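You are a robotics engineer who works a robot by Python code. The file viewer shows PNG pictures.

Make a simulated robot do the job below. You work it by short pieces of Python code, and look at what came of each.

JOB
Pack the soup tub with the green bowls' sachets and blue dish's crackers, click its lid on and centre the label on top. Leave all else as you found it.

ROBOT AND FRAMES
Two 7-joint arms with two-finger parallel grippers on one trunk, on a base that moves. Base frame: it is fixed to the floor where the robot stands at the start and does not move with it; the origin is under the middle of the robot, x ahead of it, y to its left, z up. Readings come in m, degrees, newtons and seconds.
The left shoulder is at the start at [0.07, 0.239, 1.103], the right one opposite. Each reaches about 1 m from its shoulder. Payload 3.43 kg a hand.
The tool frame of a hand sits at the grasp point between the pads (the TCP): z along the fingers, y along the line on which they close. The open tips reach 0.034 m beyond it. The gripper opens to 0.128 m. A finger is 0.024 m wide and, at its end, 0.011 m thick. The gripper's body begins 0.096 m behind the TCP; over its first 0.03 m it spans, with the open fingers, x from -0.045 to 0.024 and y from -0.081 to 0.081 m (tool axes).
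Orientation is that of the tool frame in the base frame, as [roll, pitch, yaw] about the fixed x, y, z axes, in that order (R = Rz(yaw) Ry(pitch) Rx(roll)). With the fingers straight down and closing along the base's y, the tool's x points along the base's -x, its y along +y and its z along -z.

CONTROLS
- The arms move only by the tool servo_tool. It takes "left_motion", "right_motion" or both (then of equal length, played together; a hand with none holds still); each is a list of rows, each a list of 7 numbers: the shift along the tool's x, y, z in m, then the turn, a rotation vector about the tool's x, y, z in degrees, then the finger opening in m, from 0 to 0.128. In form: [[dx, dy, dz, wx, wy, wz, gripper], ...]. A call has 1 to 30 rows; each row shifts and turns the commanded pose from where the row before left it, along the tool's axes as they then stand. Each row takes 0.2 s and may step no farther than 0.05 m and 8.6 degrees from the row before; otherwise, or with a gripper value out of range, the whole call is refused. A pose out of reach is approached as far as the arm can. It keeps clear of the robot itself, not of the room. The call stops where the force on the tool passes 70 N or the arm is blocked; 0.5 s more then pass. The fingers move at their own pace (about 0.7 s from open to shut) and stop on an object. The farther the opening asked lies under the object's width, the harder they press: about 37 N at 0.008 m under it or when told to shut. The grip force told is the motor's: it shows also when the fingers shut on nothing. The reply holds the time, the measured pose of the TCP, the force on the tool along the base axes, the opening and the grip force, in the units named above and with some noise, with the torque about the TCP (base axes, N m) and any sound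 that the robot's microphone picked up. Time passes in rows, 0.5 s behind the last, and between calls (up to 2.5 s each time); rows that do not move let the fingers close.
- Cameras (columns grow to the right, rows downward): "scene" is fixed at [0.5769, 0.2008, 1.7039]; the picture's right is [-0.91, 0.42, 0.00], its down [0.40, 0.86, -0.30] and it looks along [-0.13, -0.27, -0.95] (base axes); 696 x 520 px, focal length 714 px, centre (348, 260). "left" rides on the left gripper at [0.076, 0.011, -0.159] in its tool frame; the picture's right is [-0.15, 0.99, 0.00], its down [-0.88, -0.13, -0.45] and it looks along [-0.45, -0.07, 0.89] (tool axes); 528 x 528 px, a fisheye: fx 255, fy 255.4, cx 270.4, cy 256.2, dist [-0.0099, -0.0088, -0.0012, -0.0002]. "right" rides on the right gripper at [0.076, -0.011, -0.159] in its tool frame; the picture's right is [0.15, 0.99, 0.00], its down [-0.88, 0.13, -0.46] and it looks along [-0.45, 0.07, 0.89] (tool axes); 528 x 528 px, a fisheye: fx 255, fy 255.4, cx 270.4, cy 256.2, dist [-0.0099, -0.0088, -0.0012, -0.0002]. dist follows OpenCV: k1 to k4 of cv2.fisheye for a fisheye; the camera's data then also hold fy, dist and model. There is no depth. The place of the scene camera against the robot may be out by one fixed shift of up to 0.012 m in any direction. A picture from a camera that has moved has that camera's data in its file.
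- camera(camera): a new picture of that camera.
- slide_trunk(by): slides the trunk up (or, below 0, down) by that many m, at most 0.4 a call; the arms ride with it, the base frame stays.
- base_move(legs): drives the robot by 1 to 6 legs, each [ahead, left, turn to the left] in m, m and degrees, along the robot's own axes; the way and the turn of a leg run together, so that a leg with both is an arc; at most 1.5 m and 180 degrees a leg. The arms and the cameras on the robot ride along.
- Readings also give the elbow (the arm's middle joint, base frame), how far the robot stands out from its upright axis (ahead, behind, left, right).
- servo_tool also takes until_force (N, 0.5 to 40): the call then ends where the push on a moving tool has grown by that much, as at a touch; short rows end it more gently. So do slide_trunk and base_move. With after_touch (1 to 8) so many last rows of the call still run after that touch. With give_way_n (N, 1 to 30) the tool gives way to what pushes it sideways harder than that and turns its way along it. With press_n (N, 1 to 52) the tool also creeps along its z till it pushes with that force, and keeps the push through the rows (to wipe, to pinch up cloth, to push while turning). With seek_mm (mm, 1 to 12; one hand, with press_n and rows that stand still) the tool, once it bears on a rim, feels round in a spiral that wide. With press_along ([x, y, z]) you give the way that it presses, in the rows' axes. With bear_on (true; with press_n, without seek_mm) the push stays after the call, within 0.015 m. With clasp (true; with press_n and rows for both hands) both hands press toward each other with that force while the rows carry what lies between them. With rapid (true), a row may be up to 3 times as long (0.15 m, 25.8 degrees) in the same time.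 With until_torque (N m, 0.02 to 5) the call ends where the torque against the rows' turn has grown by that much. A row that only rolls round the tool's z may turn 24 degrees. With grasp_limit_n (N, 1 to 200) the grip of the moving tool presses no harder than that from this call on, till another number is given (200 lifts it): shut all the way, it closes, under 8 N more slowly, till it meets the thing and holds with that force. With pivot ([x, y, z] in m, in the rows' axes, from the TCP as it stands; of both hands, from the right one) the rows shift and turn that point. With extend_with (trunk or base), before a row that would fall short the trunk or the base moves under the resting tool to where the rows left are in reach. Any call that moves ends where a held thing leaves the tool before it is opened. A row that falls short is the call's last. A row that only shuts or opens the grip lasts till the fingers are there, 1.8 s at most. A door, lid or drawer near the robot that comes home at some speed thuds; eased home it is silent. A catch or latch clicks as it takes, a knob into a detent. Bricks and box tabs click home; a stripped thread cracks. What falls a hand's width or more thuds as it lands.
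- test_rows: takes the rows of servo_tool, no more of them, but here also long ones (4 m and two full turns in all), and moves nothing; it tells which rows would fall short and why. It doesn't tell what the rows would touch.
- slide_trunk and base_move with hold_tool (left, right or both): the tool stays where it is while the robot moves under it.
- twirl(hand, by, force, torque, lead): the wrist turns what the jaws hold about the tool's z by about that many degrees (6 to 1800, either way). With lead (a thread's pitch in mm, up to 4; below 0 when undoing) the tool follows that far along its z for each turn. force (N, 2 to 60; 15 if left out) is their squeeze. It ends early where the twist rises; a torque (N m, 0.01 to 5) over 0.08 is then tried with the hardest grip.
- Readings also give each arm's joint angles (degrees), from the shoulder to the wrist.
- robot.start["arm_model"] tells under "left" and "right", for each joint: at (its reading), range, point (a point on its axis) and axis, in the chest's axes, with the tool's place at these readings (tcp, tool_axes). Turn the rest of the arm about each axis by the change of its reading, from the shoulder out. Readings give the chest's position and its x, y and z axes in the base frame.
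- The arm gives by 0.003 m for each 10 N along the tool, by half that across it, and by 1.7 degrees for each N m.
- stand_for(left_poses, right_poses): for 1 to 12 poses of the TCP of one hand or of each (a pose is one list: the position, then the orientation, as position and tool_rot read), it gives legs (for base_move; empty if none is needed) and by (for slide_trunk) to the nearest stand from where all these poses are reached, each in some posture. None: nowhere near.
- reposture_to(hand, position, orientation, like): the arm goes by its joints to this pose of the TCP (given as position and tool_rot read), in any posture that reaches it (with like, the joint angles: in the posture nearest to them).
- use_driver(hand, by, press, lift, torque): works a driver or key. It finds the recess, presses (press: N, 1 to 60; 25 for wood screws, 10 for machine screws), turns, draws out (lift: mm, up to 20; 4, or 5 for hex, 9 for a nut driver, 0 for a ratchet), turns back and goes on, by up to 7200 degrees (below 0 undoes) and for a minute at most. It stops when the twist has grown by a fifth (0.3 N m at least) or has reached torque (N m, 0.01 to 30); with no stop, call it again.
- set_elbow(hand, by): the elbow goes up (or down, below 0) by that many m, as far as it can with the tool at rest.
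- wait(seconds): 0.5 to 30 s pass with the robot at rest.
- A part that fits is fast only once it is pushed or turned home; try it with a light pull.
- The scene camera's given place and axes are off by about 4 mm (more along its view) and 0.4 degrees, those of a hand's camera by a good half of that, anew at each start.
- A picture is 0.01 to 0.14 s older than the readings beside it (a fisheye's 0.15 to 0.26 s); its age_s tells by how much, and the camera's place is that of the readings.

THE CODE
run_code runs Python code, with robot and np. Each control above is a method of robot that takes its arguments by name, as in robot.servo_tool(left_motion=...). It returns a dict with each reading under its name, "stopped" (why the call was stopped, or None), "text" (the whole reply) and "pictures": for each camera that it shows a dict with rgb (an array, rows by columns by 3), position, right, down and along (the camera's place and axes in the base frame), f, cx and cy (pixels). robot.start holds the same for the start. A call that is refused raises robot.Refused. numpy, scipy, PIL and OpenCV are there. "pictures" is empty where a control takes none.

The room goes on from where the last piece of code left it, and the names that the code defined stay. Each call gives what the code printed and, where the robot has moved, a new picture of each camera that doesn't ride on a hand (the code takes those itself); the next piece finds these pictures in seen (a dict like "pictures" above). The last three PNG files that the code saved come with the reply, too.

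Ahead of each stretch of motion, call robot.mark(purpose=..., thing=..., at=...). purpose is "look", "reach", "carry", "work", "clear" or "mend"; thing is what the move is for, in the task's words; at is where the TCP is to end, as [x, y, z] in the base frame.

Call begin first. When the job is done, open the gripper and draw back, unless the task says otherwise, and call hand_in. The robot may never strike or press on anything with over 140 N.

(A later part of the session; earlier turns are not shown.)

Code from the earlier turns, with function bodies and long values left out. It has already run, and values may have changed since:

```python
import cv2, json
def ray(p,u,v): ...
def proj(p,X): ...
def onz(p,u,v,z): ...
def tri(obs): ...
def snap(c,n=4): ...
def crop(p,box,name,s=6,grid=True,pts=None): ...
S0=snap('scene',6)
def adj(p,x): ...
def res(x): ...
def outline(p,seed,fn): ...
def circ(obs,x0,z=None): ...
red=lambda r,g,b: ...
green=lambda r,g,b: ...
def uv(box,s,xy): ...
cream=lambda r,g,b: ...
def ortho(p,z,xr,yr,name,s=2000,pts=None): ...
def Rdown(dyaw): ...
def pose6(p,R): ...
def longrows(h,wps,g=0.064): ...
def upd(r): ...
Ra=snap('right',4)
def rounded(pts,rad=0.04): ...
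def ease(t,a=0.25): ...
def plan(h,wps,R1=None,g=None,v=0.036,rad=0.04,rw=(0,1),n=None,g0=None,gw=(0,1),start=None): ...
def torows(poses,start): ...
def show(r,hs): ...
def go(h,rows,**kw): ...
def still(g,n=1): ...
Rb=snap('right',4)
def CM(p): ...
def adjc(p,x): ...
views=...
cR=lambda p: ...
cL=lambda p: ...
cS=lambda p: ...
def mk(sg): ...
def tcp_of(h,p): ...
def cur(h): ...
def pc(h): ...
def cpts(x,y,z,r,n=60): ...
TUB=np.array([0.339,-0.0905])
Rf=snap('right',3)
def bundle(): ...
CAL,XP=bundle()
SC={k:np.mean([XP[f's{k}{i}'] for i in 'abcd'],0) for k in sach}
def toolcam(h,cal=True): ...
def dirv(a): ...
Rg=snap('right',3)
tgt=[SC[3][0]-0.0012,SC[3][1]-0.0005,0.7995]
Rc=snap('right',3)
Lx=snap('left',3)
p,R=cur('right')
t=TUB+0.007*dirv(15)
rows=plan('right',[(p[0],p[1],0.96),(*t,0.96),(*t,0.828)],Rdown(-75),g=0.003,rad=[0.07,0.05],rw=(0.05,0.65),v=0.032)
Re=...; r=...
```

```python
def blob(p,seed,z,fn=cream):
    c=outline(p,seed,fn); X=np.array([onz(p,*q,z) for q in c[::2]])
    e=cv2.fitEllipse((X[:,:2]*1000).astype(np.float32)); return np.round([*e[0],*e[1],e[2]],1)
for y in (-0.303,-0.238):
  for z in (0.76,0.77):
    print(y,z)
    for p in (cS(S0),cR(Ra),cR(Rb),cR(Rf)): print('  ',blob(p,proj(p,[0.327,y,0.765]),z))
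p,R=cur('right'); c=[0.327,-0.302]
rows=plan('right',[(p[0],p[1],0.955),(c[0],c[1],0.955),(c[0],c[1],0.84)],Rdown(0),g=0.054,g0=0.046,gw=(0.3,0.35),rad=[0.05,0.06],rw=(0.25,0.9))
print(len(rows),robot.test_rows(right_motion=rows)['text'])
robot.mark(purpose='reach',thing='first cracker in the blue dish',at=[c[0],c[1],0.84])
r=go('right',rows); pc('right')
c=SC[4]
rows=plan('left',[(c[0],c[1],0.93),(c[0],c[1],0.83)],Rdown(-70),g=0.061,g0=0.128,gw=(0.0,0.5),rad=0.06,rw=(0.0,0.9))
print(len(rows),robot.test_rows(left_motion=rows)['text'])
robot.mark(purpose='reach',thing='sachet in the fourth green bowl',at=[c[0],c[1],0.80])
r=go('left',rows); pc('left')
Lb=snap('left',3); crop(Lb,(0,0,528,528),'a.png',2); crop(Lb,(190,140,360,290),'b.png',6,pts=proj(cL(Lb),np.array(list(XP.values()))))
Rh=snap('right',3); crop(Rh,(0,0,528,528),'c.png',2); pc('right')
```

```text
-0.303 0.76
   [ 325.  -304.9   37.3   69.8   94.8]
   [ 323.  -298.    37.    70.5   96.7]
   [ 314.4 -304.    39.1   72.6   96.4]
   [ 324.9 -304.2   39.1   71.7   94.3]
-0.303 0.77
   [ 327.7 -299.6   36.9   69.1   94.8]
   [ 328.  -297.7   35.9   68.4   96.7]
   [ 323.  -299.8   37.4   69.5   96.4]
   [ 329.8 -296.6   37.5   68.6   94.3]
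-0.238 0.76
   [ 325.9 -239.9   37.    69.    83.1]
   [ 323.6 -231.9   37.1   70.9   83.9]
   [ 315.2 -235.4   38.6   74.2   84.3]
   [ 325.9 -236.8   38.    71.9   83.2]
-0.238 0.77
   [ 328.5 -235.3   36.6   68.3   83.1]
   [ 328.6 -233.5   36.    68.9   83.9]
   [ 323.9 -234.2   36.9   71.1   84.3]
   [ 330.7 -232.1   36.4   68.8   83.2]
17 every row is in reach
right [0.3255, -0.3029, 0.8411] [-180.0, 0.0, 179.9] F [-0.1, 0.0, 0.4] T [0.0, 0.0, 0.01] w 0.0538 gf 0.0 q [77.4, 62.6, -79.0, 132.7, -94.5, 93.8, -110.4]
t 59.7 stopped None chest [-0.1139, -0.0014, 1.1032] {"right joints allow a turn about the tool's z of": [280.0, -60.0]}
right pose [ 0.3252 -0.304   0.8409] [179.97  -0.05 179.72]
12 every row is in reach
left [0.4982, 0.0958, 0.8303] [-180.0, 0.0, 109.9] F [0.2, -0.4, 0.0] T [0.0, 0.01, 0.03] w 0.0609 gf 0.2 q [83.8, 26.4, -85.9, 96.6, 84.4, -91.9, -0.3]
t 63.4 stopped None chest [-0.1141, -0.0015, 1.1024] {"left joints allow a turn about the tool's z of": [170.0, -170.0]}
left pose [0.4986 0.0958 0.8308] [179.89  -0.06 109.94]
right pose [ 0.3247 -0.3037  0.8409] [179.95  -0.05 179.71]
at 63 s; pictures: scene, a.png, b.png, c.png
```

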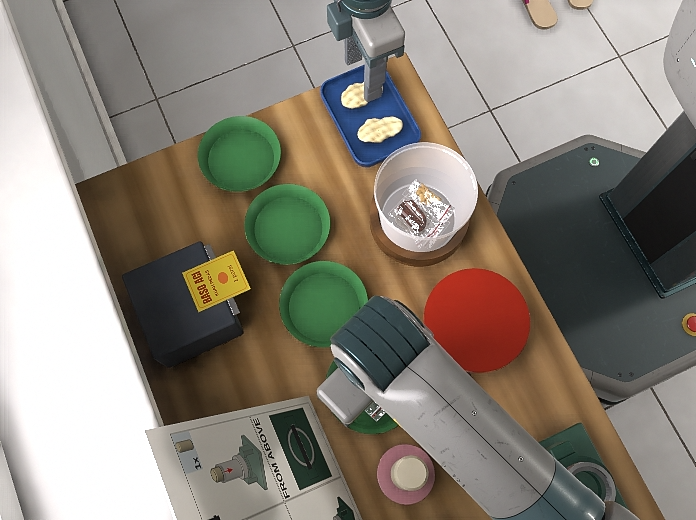

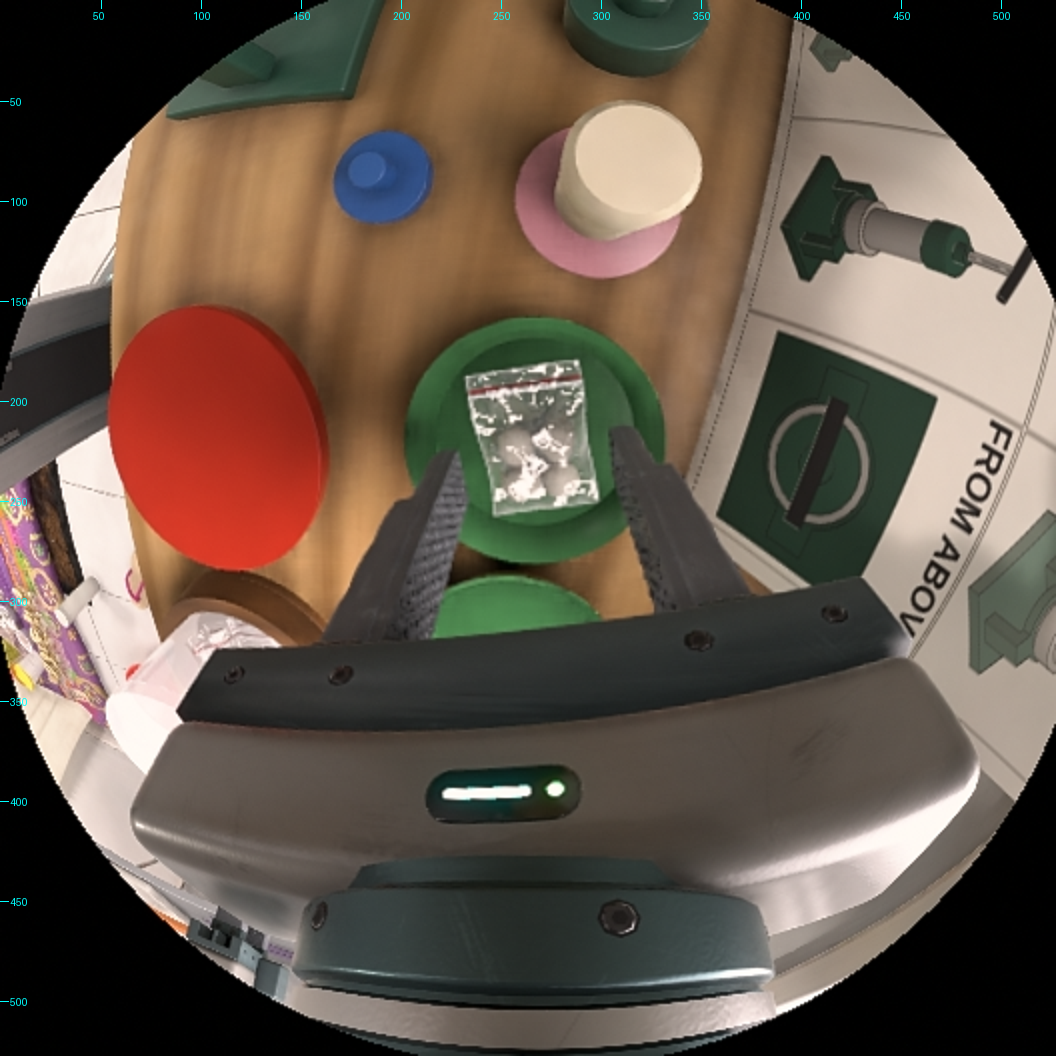

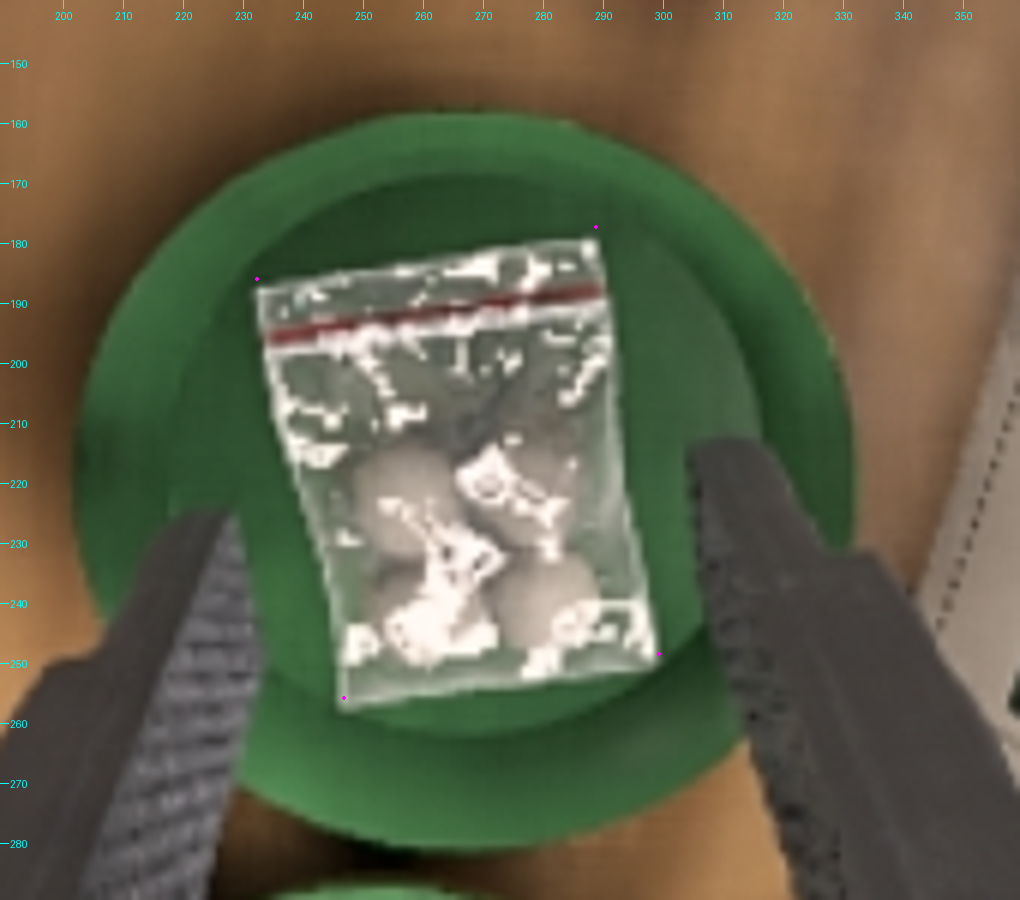

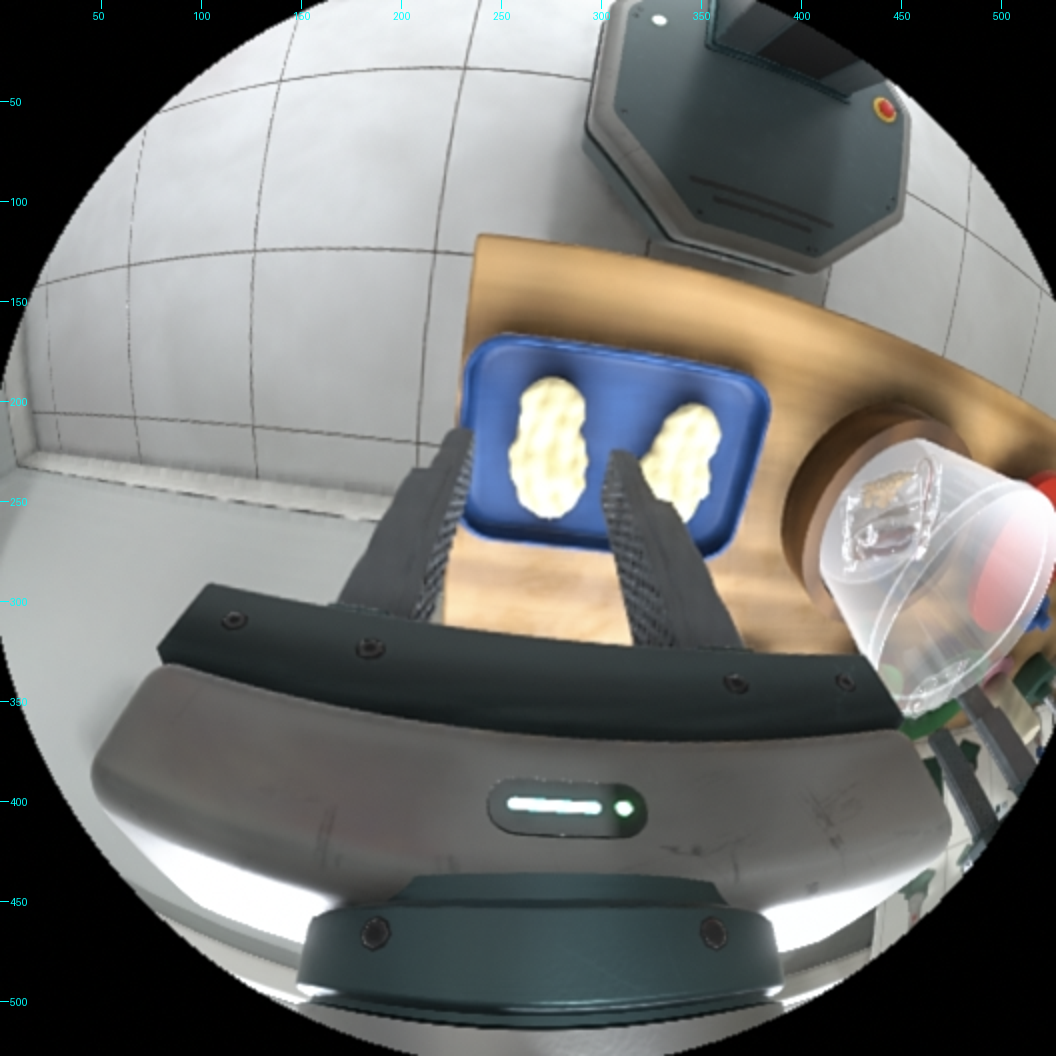

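```python
d=dict(zip(['s4a','s4b','s4c','s4d'],uv((190,140),6,[(255,289),(598,238),(659,665),(339,711)])))
views.append(('left',Lb,d))
d3=dict(zip(['s3b','s3c','s3d','s3a'],uv((190,140),6,[(346,255),(694,301),(601,727),(287,686)])))
d3.update(zip(['B','C','D','A','dot'],uv((370,190),7,[(146,475),(649,211),(682,587),(244,831),(390,569)])))
views.append(('right',Rg,d3))
c=np.mean([onz(cL(Lb),*q,0.7645) for q in d.values()],0); print(c)
for a,b in [((228.5,224.3),(303.5,213)),((191,231.5),(345,210))]: print(onz(toolcam('left'),*a,0.034).round(4),onz(toolcam('left'),*b,0.034).round(4))
tgt=[c[0],c[1]-0.001,0.7985]
robot.mark(purpose='reach',thing='sachet in the fourth green bowl',at=tgt)
r=go('left',plan('left',[tgt],Rdown(-70),g=0.061,n=4),until_force=4)
pc('left')
r=go('left',still(0.003),grasp_limit_n=8)
Lc=snap('left',3); crop(Lc,(190,140,360,310),'a.png',5); pc('left')
```

```text
[0.49796954 0.09368611 0.7645    ]
[ 0.0106 -0.0306  0.034 ] [0.0111 0.0306 0.034 ]
[ 0.0097 -0.064   0.034 ] [0.0095 0.065  0.034 ]
left [0.4968, 0.0928, 0.7987] [-180.0, 0.0, 109.9] F [0.3, -0.2, -0.6] T [0.0, -0.01, -0.05] w 0.0609 gf 0.0 q [81.0, 26.0, -87.0, 96.0, 81.7, -89.9, -0.3]
t 65.2 stopped None chest [-0.1142, -0.0015, 1.1024] {"left joints allow a turn about the tool's z of": [170.0, -170.0]}
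left pose [0.4963 0.0938 0.7983] [-180.     -0.15  109.94]
left [0.4966, 0.0915, 0.7992] [179.9, 0.0, 109.9] F [0.1, 0.8, 0.5] T [0.02, -0.02, 0.02] w 0.0048 gf 7.7 q [81.0, 26.1, -86.8, 96.3, 81.5, -89.9, -0.1]
t 69.4 stopped None chest [-0.1142, -0.0015, 1.1024] {'left_mean force': [-0.02, 0.0, 0.06], 'right_mean force': [0.02, 0.05, -0.04], "left joints allow a turn about the tool's z of": [170.0, -170.0]}
left pose [0.4961 0.0915 0.7986] [179.79   0.13 110.01]
at 69 s; pictures: scene, a.png
```

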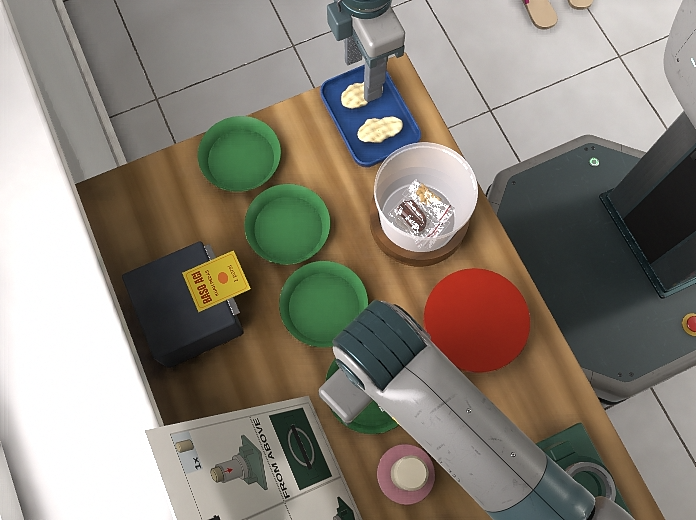

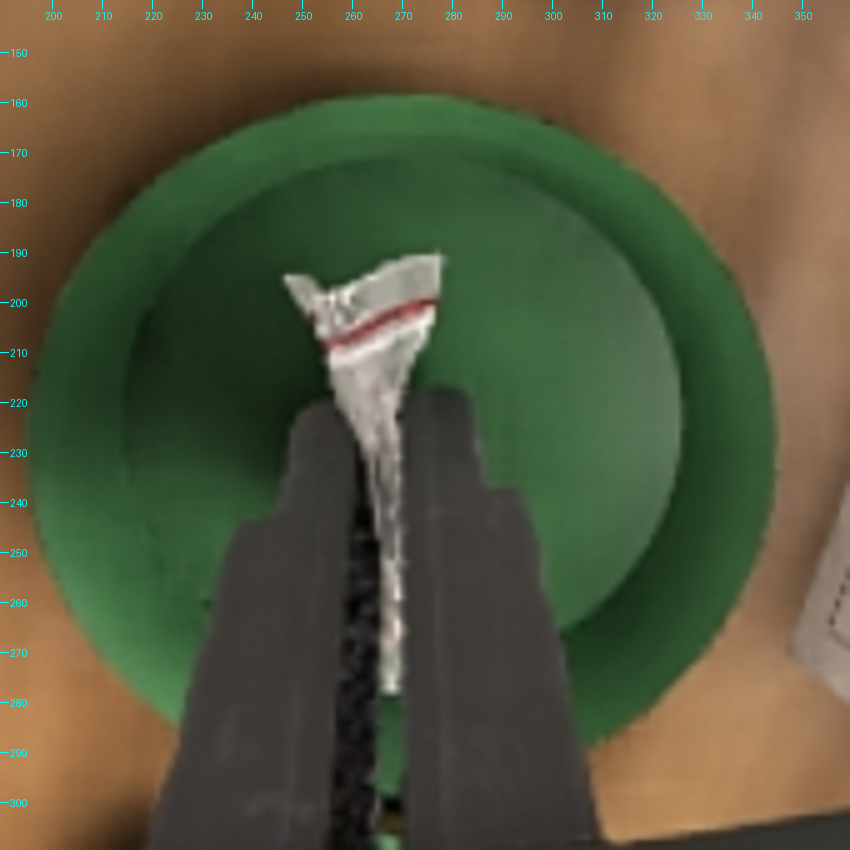

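```python
p,R=cur('left'); t=TUB-0.004*dirv(10)+0.004*dirv(100)
rows=plan('left',[(p[0],p[1],0.96),(*t,0.96),(*t,0.834)],Rdown(-80),g=0.003,rad=[0.08,0.05],rw=(0.2,0.7),v=0.034)
print(len(rows),robot.test_rows(left_motion=rows)['text'])
robot.mark(purpose='carry',thing='fourth sachet into the soup tub',at=[*t,0.834])
r=go('left',rows); pc('left')
Le=snap('left',3); crop(Le,(150,100,390,330),'a.png',4)
if r['stopped'] is None:
    r=go('left',still(0.05),grasp_limit_n=200)
    Le=snap('left',3); crop(Le,(0,0,528,528),'b.png',2)
    Ri=snap('right',3); crop(Ri,(370,180,528,380),'c.png',5)
```

```text
19 every row is in reach
left [0.3342, -0.0861, 0.834] [-179.9, -0.1, 100.2] F [-0.3, 0.3, 0.4] T [0.0, -0.02, 0.01] w 0.0047 gf 7.0 q [84.7, 5.8, -89.0, 109.6, 85.1, -92.2, 23.8]
t 73.6 stopped None chest [-0.114, -0.0017, 1.1021] {"left joints allow a turn about the tool's z of": [190.0, -150.0]}
left pose [ 0.3341 -0.085   0.8355] [-179.84   -0.13  100.18]
left [0.3345, -0.0861, 0.834] [-179.8, -0.2, 100.2] F [-0.6, 0.4, 0.0] T [-0.02, 0.01, 0.01] w 0.0507 gf 0.0 q [84.7, 5.8, -89.0, 109.5, 85.2, -92.2, 23.6]
t 74.2 stopped None chest [-0.1141, -0.0018, 1.1021] {'left_mean force': [-0.06, 0.0, -0.04], 'right_mean force': [-0.21, 0.12, -0.08], "left joints allow a turn about the tool's z of": [190.0, -150.0]}
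at 75 s; pictures: scene, a.png, b.png, c.png
```

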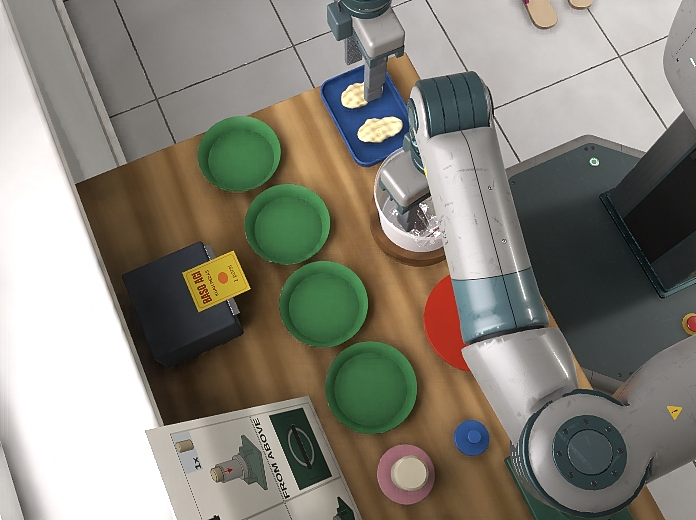

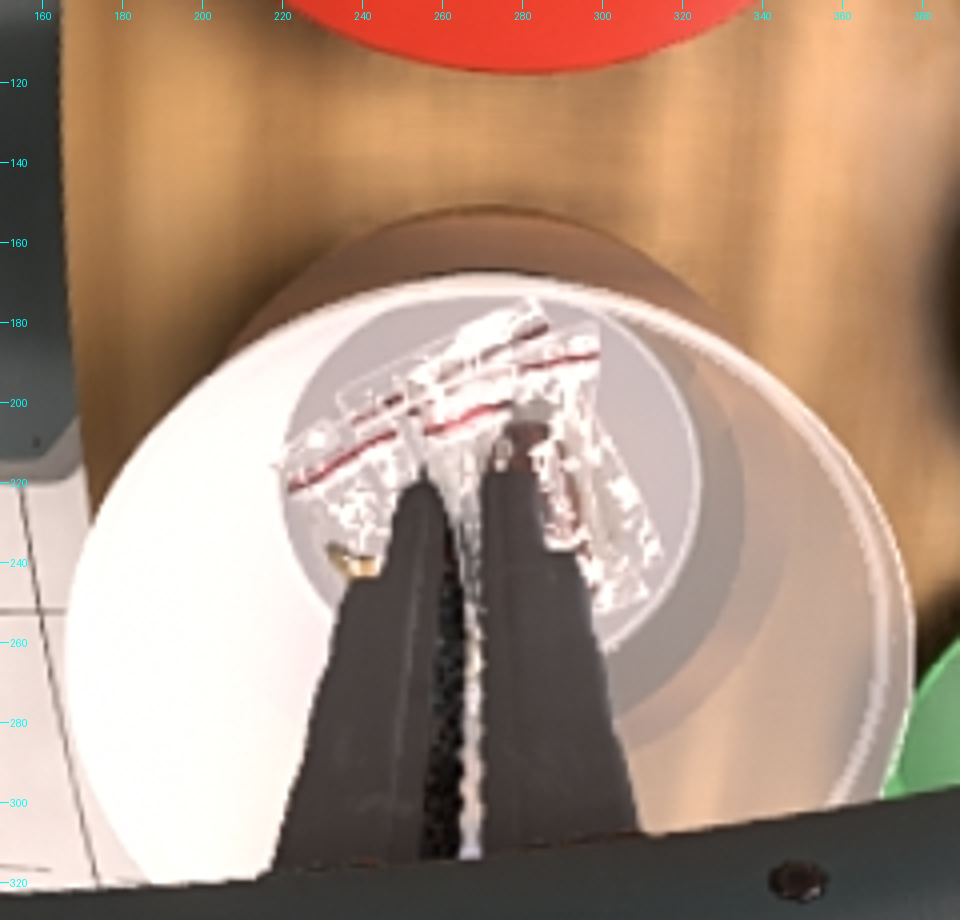

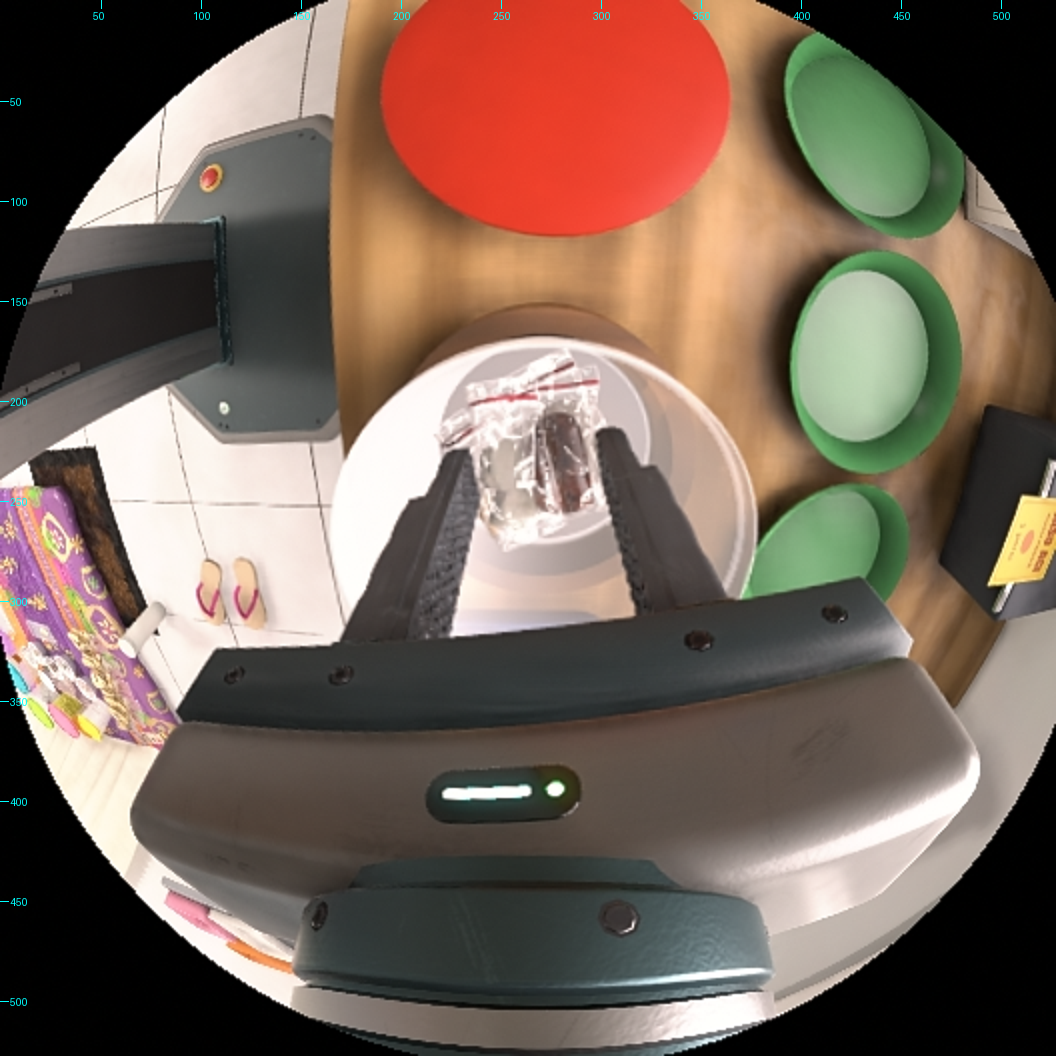

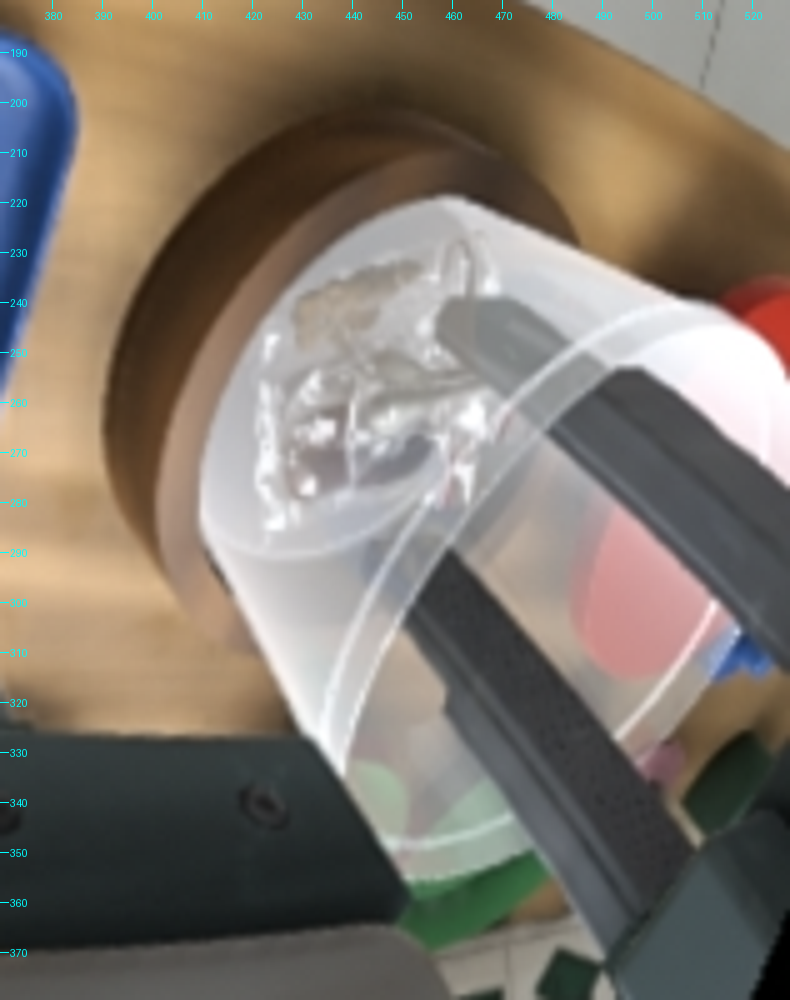

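```python
CAL,XP=bundle()
p,R=cur('left'); c=[0.339,0.122]
rows=plan('left',[(p[0],p[1],0.95),(c[0],c[1],0.95),(c[0],c[1],0.86)],Rdown(-90),g=0.128,g0=0.05,gw=(0.35,0.7),rad=[0.04,0.06],rw=(0.3,0.9))
print(len(rows),robot.test_rows(left_motion=rows)['text'])
robot.mark(purpose='reach',thing='lid of the soup tub',at=[c[0],c[1],0.86])
r=go('left',rows); pc('left')
Lf=snap('left',3); crop(Lf,(0,0,528,528),'a.png',2)
Ri=snap('right',3); crop(Ri,(370,180,528,380),'c.png',5); crop(Ri,(220,150,400,290),'b.png',6)
for z in (0.765,0.77,0.775):
    print(z)
    for p in (cS(S0),cR(Ra),cR(Rb),cR(Rf),cR(Ri)): print('  ',blob(p,proj(p,[0.327,-0.3,0.77]),z))
```

```text
[[-0.0016 -0.0043  0.0064  0.0725 -0.0577 -0.2861]
 [ 0.0014 -0.0009 -0.0002 -0.1142 -0.0586  0.1326]
 [ 0.002   0.0008 -0.0002  0.0725  0.0027 -0.0857]] 
sd [[0.003  0.0028 0.0023 0.1709 0.1829 0.1416]
 [0.0007 0.0009 0.0014 0.1202 0.1112 0.1117]
 [0.001  0.0012 0.0014 0.1481 0.1329 0.1227]] 
views [[-0.     -0.0001  0.0001  0.0081 -0.0064 -0.0318]
 [ 0.0002  0.0001 -0.0001 -0.0439  0.0519 -0.0158]
 [ 0.0001  0.0004 -0.0003 -0.0024 -0.0244 -0.0007]
 [ 0.0006 -0.0004  0.001   0.0091  0.0012  0.0203]
 [ 0.0008 -0.0006 -0.      0.0573  0.0211  0.0243]
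 [-0.0012  0.0009 -0.001  -0.0538 -0.0934  0.0182]
 [ 0.0002 -0.0003  0.0003  0.0205  0.0251 -0.0207]
 [-0.0002 -0.0001  0.0001  0.0028  0.0045 -0.0138]] rms 0.5371697280018969
14 every row is in reach
left [0.3404, 0.1212, 0.8601] [-180.0, 0.4, 90.0] F [0.2, 0.1, -0.1] T [0.02, 0.0, 0.0] w 0.128 gf 0.1 q [82.7, 35.1, -82.2, 128.1, 87.4, -96.1, 2.4]
t 79.7 stopped None chest [-0.116, -0.0009, 1.1025] {"left joints allow a turn about the tool's z of": [170.0, -170.0]}
left pose [0.3405 0.1217 0.8592] [-179.89    0.37   90.07]
0.765
   [ 326.2 -302.8   37.    69.5   94.8]
   [ 325.3 -298.    36.5   69.6   96.7]
   [ 318.2 -302.1   38.4   71.2   96.4]
   [ 327.1 -300.9   38.4   70.3   94.3]
   [ 331.3 -297.6   36.4   71.9   94.2]
0.77
   [ 327.5 -300.2   36.8   69.1   94.8]
   [ 327.8 -297.9   36.    68.5   96.7]
   [ 322.5 -300.    37.5   69.6   96.4]
   [ 329.5 -297.1   37.5   68.7   94.3]
   [ 329.5 -298.    35.6   70.4   94.2]
0.775
   [ 328.9 -297.5   36.6   68.7   94.8]
   [ 330.3 -297.7   35.4   67.5   96.7]
   [ 326.8 -298.    36.7   68.1   96.4]
   [ 331.9 -293.3   36.7   67.2   94.3]
   [ 327.7 -298.3   34.9   68.9   94.2]
at 80 s; pictures: scene, a.png, c.png, b.png
```

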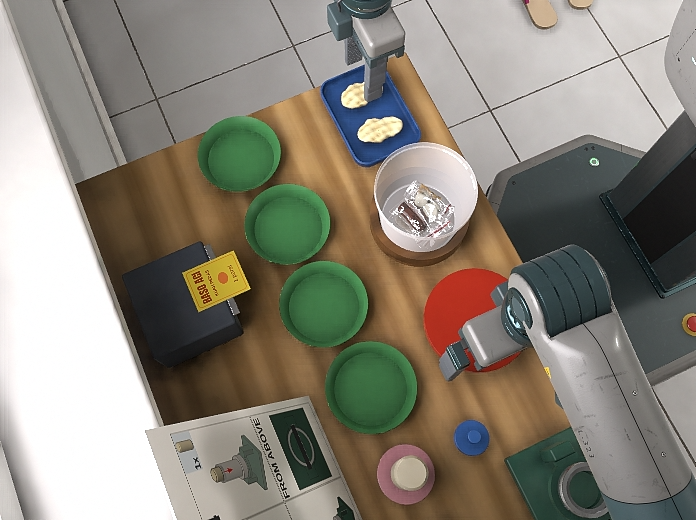

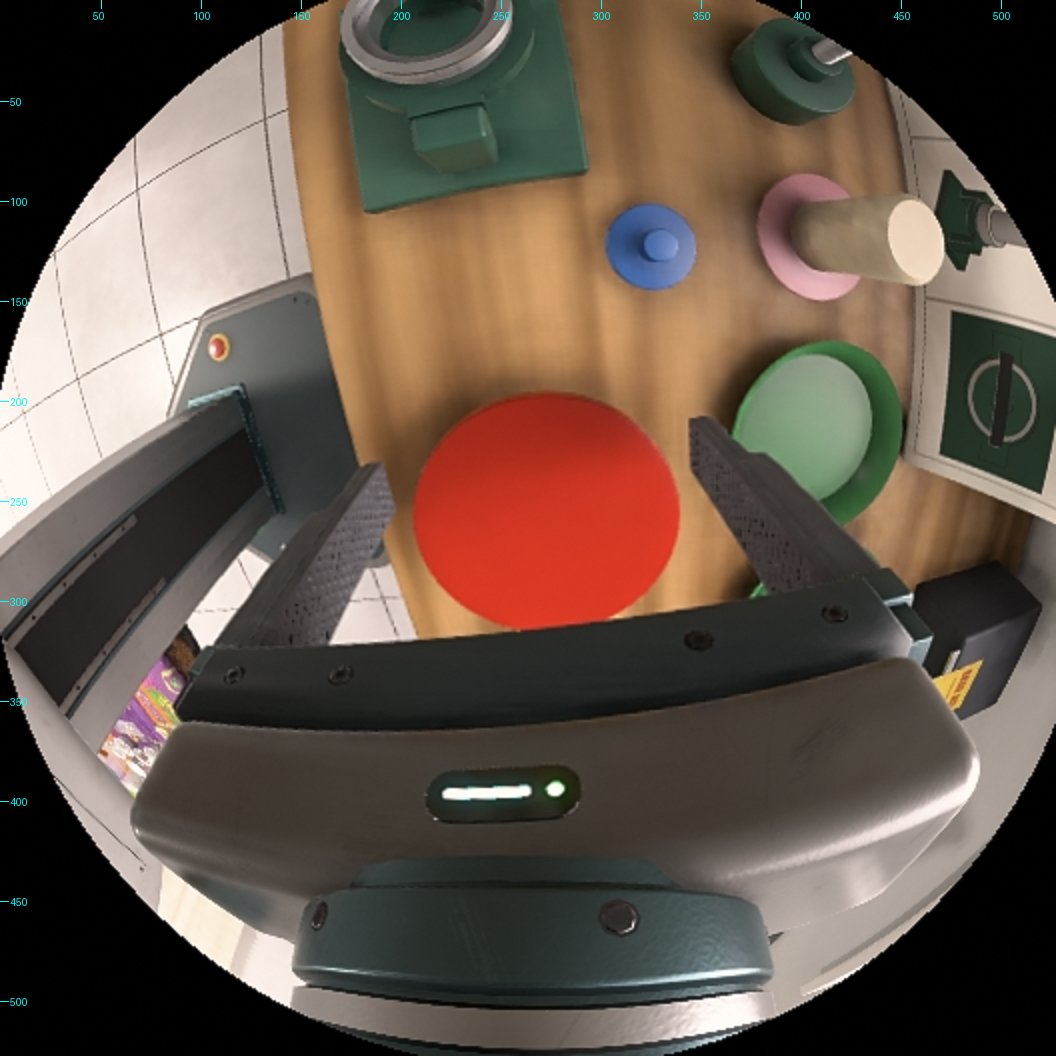

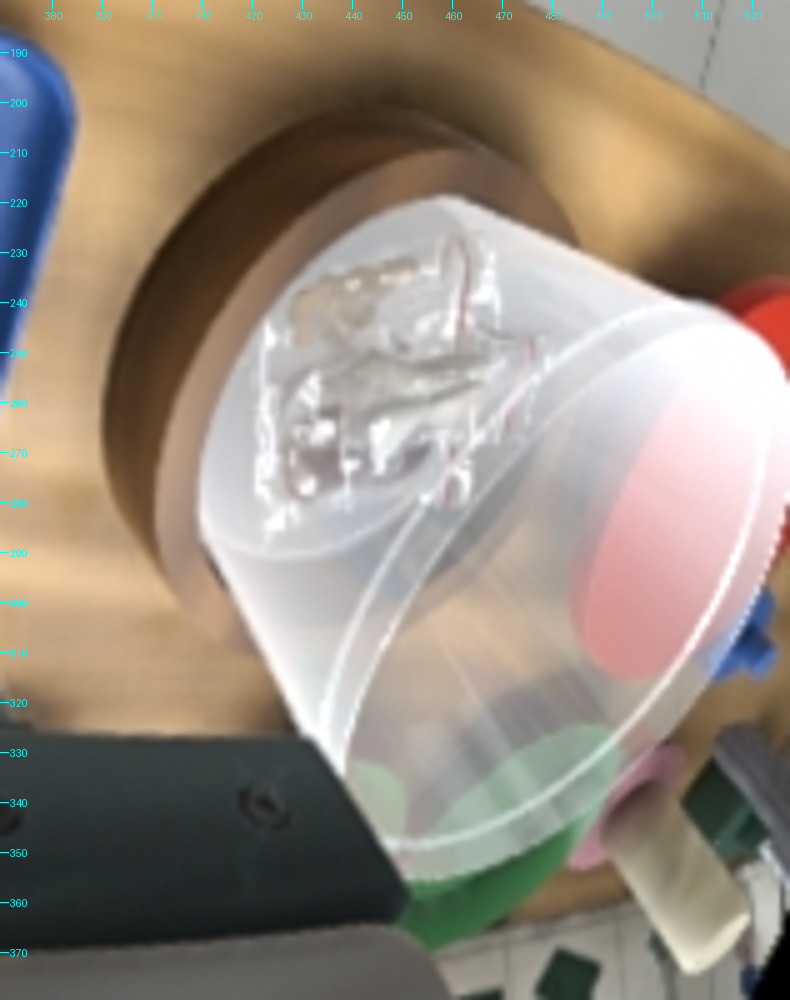

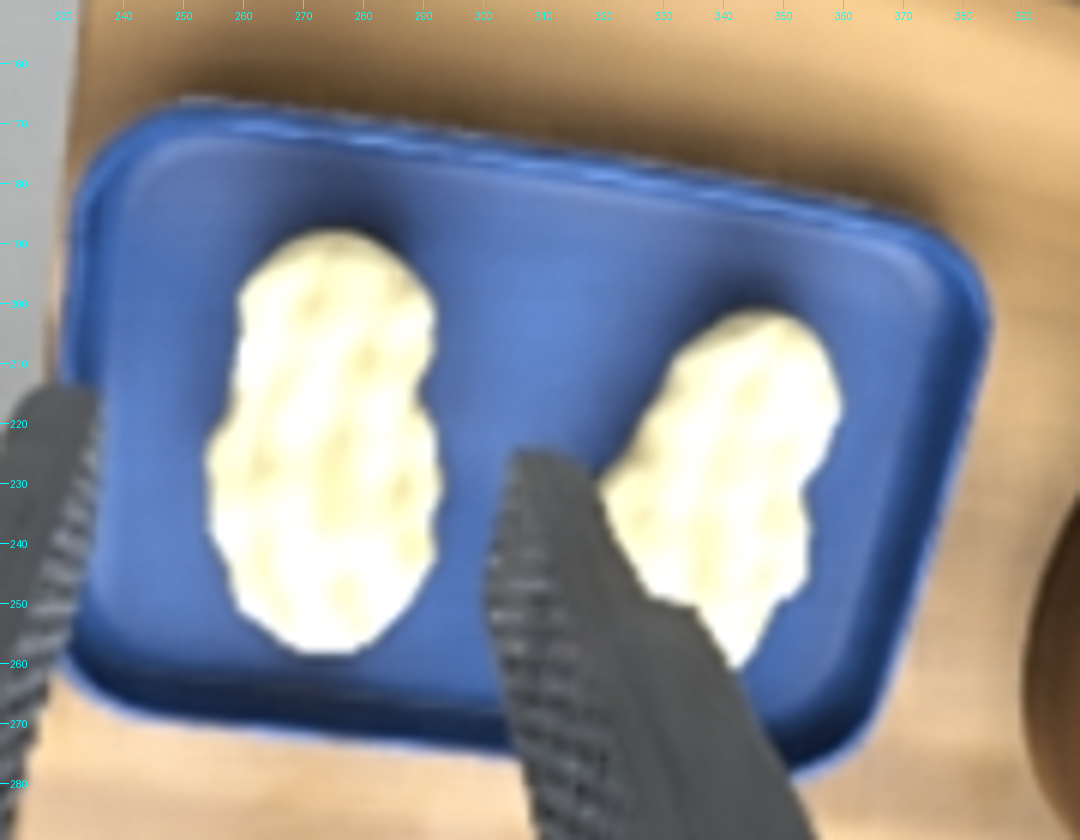

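```python
tgt=[0.3295,-0.2975,0.799]
robot.mark(purpose='reach',thing='first cracker in the blue dish',at=tgt)
r=go('right',plan('right',[(tgt[0],tgt[1],0.825),tgt],Rdown(4),g=0.050,n=6,rad=0.015,rw=(0,.6)),until_force=3)
pc('right')
Rc=snap('right',3); crop(Rc,(190,140,390,310),'a.png',5)
if r['stopped'] is None:
    r=go('right',still(0.02),grasp_limit_n=3)
    Rc=snap('right',3); crop(Rc,(190,140,390,310),'b.png',5); pc('right')
```

```text
right [0.3311, -0.2955, 0.8001] [179.9, -0.1, -175.7] F [0.2, 0.4, -0.8] T [-0.01, 0.0, -0.02] w 0.05 gf 0.1 q [73.0, 61.0, -81.1, 131.0, -100.3, 90.8, -115.1]
t 82.0 stopped None chest [-0.1159, -0.0009, 1.1025] {"right joints allow a turn about the tool's z of": [290.0, -50.0]}
right pose [ 0.3316 -0.297   0.8009] [-179.94   -0.09 -175.75]
right [0.3308, -0.2958, 0.7999] [-179.9, 0.0, -175.7] F [0.0, -0.7, -0.2] T [0.0, 0.0, 0.0] w 0.0373 gf 1.9 q [72.9, 61.1, -81.2, 131.2, -100.6, 90.8, -114.9]
t 83.3 stopped None chest [-0.116, -0.0009, 1.1025] {'left_mean force': [0.0, 0.06, -0.12], 'right_mean force': [-0.02, 0.06, -0.08], "right joints allow a turn about the tool's z of": [290.0, -50.0]}
right pose [ 0.3316 -0.2976  0.8002] [-179.84    0.2  -175.73]
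at 83 s; pictures: scene, a.png, b.png
```

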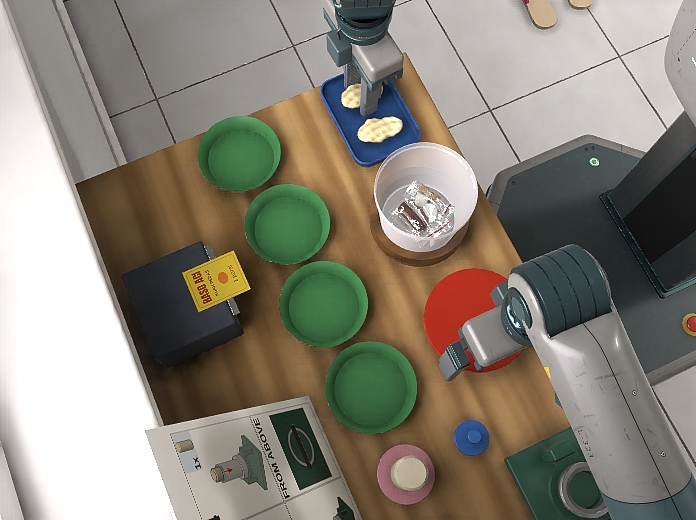

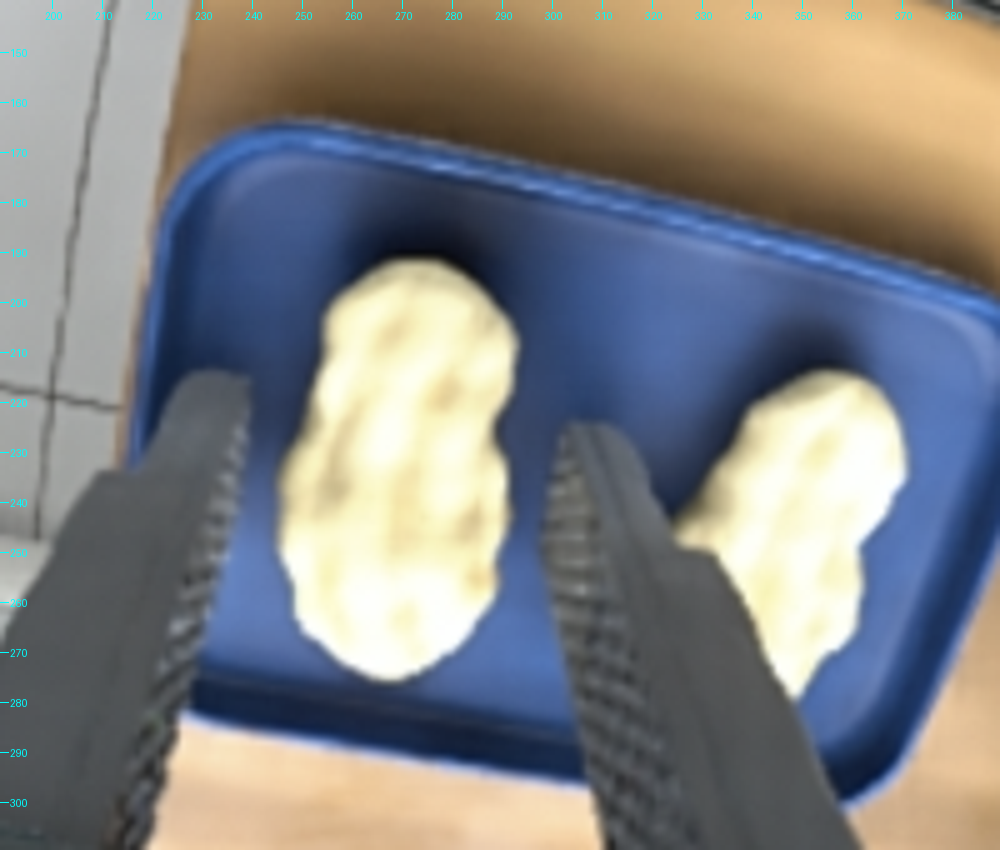

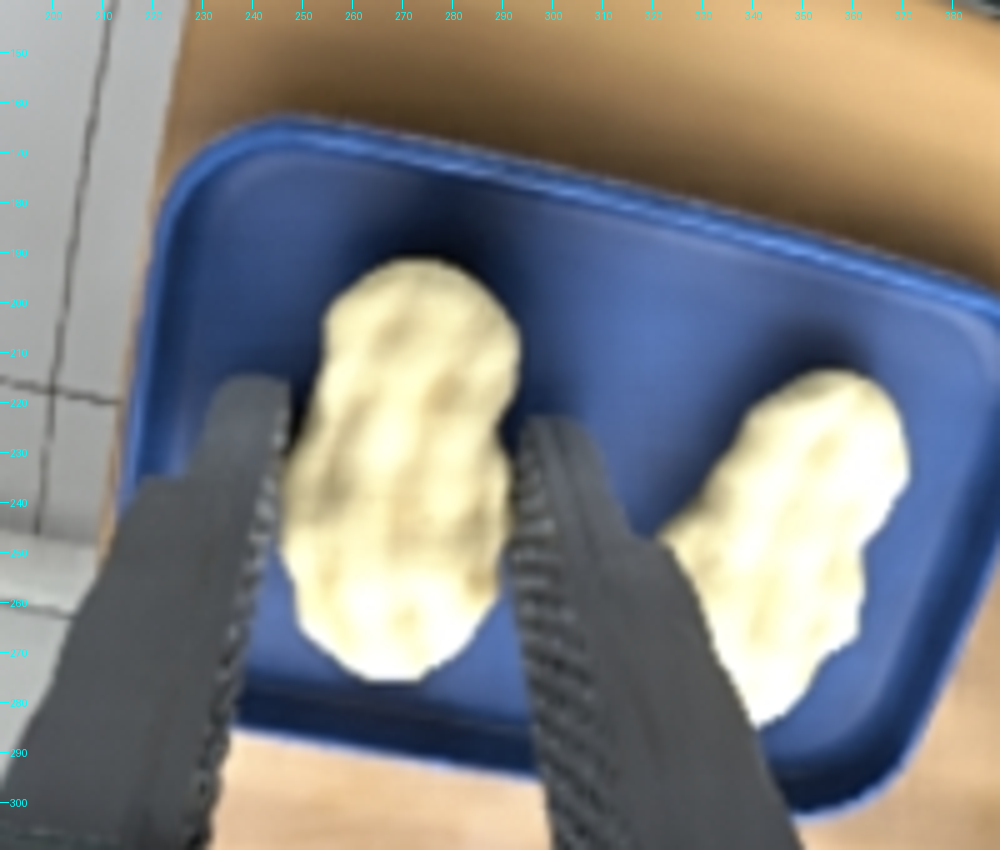

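```python
p,R=cur('right'); t=TUB+np.array([0.003,0.011])
rows=plan('right',[(p[0],p[1],0.955),(*t,0.955),(*t,0.836)],Rdown(-5),g=0.02,rad=[0.07,0.035],rw=(0.2,0.7),v=0.03)
print(len(rows),robot.test_rows(right_motion=rows)['text'])
robot.mark(purpose='carry',thing='first cracker into the soup tub',at=[*t,0.836])
r=go('right',rows); pc('right')
Re=snap('right',3); crop(Re,(150,100,390,330),'a.png',4)
Sx=snap('scene',3); crop(Sx,(360,130,490,275),'c.png',6)
```

```text
21 every row is in reach
right [0.3426, -0.0782, 0.836] [179.8, -0.2, 175.0] F [-0.2, 0.3, 0.3] T [0.01, 0.02, 0.01] w 0.0373 gf 2.3 q [81.2, 28.8, -84.9, 124.8, -96.0, 94.8, -79.6]
t 87.9 stopped None chest [-0.1141, -0.0004, 1.1042] {"right joints allow a turn about the tool's z of": [250.0, -90.0]}
right pose [ 0.3428 -0.0783  0.836 ] [179.73  -0.04 174.92]
at 89 s; pictures: scene, a.png, c.png
```

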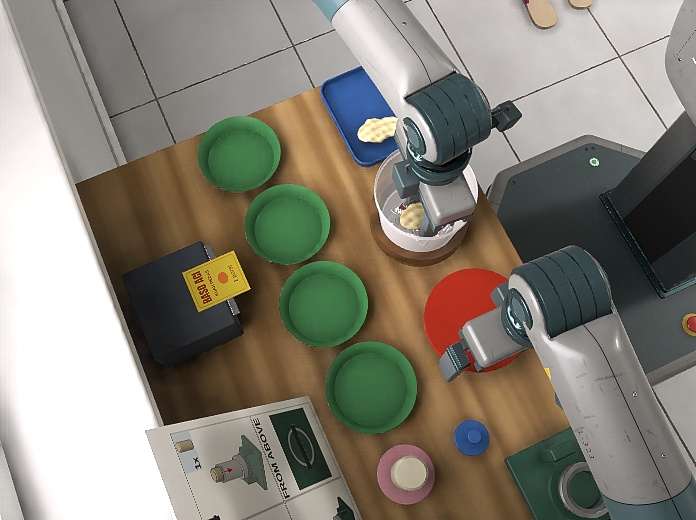

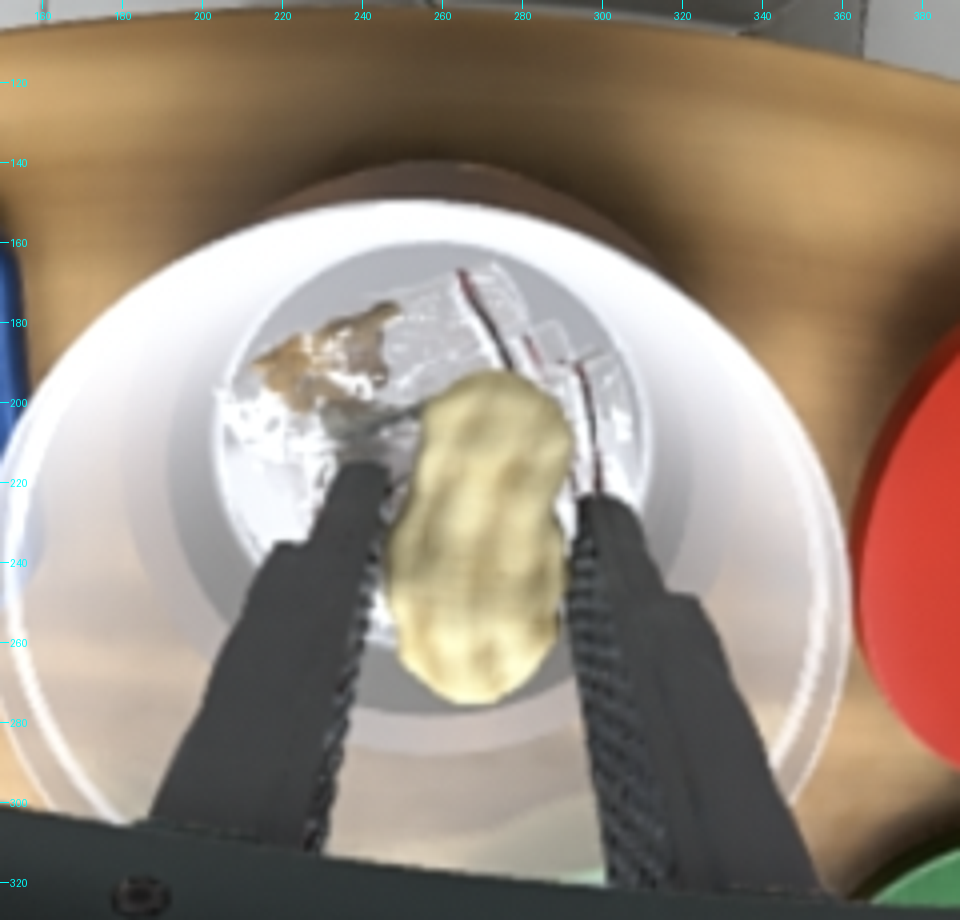

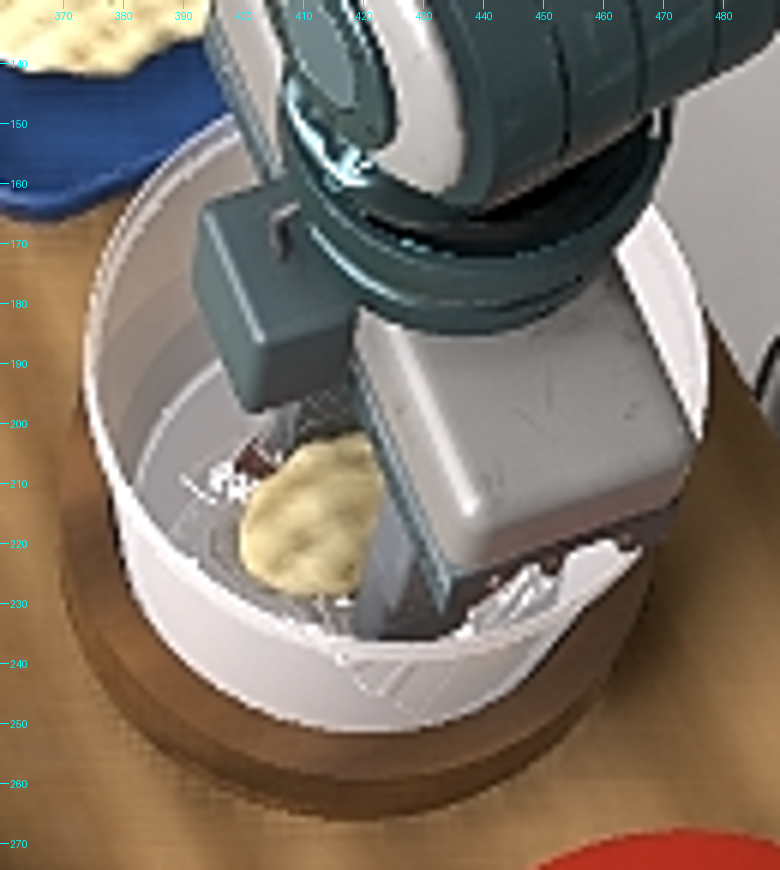

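```python
p,R=cur('right')
robot.mark(purpose='carry',thing='first cracker into the soup tub',at=[p[0]-0.001,p[1]-0.001,0.827])
r=go('right',plan('right',[(p[0]-0.001,p[1]-0.001,0.827)],Rdown(-5),g=0.02,n=3)+still(0.047))
Re=snap('right',3); crop(Re,(150,100,390,330),'a.png',4)
if r['stopped'] is None and r['right_gripper_width']>0.044:
    p,R=cur('right'); c=[0.3295,-0.2335]
    rows=plan('right',[(p[0],p[1],0.95),(c[0],c[1],0.95),(c[0],c[1],0.835)],Rdown(-8),g=0.051,g0=0.047,gw=(0.3,0.31),rad=[0.04,0.04],rw=(0.25,0.9))
    robot.mark(purpose='reach',thing='second cracker in the blue dish',at=[c[0],c[1],0.80])
    r=go('right',rows); pc('right')
    Rj=snap('right',3); crop(Rj,(190,130,520,360),'b.png',4)
    print(blob(cR(Rj),proj(cR(Rj),[0.329,-0.2335,0.773]),0.773))
    Sx=snap('scene',3); crop(Sx,(360,130,490,275),'c.png',6)
```

```text
right [0.3429, -0.0789, 0.8277] [-179.7, -0.6, 175.0] F [0.1, -0.4, -0.5] T [-0.02, 0.01, 0.01] w 0.0473 gf 0.1 q [80.4, 28.6, -85.7, 124.6, -96.8, 94.8, -79.7]
t 92.6 stopped None chest [-0.1141, -0.0003, 1.1041] {"right joints allow a turn about the tool's z of": [250.0, -90.0]}
right [0.3295, -0.2328, 0.8337] [179.8, 0.2, 172.4] F [0.1, 0.5, 0.1] T [0.01, -0.02, 0.02] w 0.0511 gf 0.1 q [77.9, 52.2, -81.0, 132.9, -96.2, 94.3, -92.6]
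t 96.5 stopped None chest [-0.1143, -0.0016, 1.1022] {"right joints allow a turn about the tool's z of": [260.0, -80.0]}
right pose [ 0.3301 -0.2342  0.833 ] [179.82   0.24 172.37]
[ 330.6 -234.3   36.1   67.9   84.4]
at 98 s; pictures: scene, a.png, b.png, c.png
```

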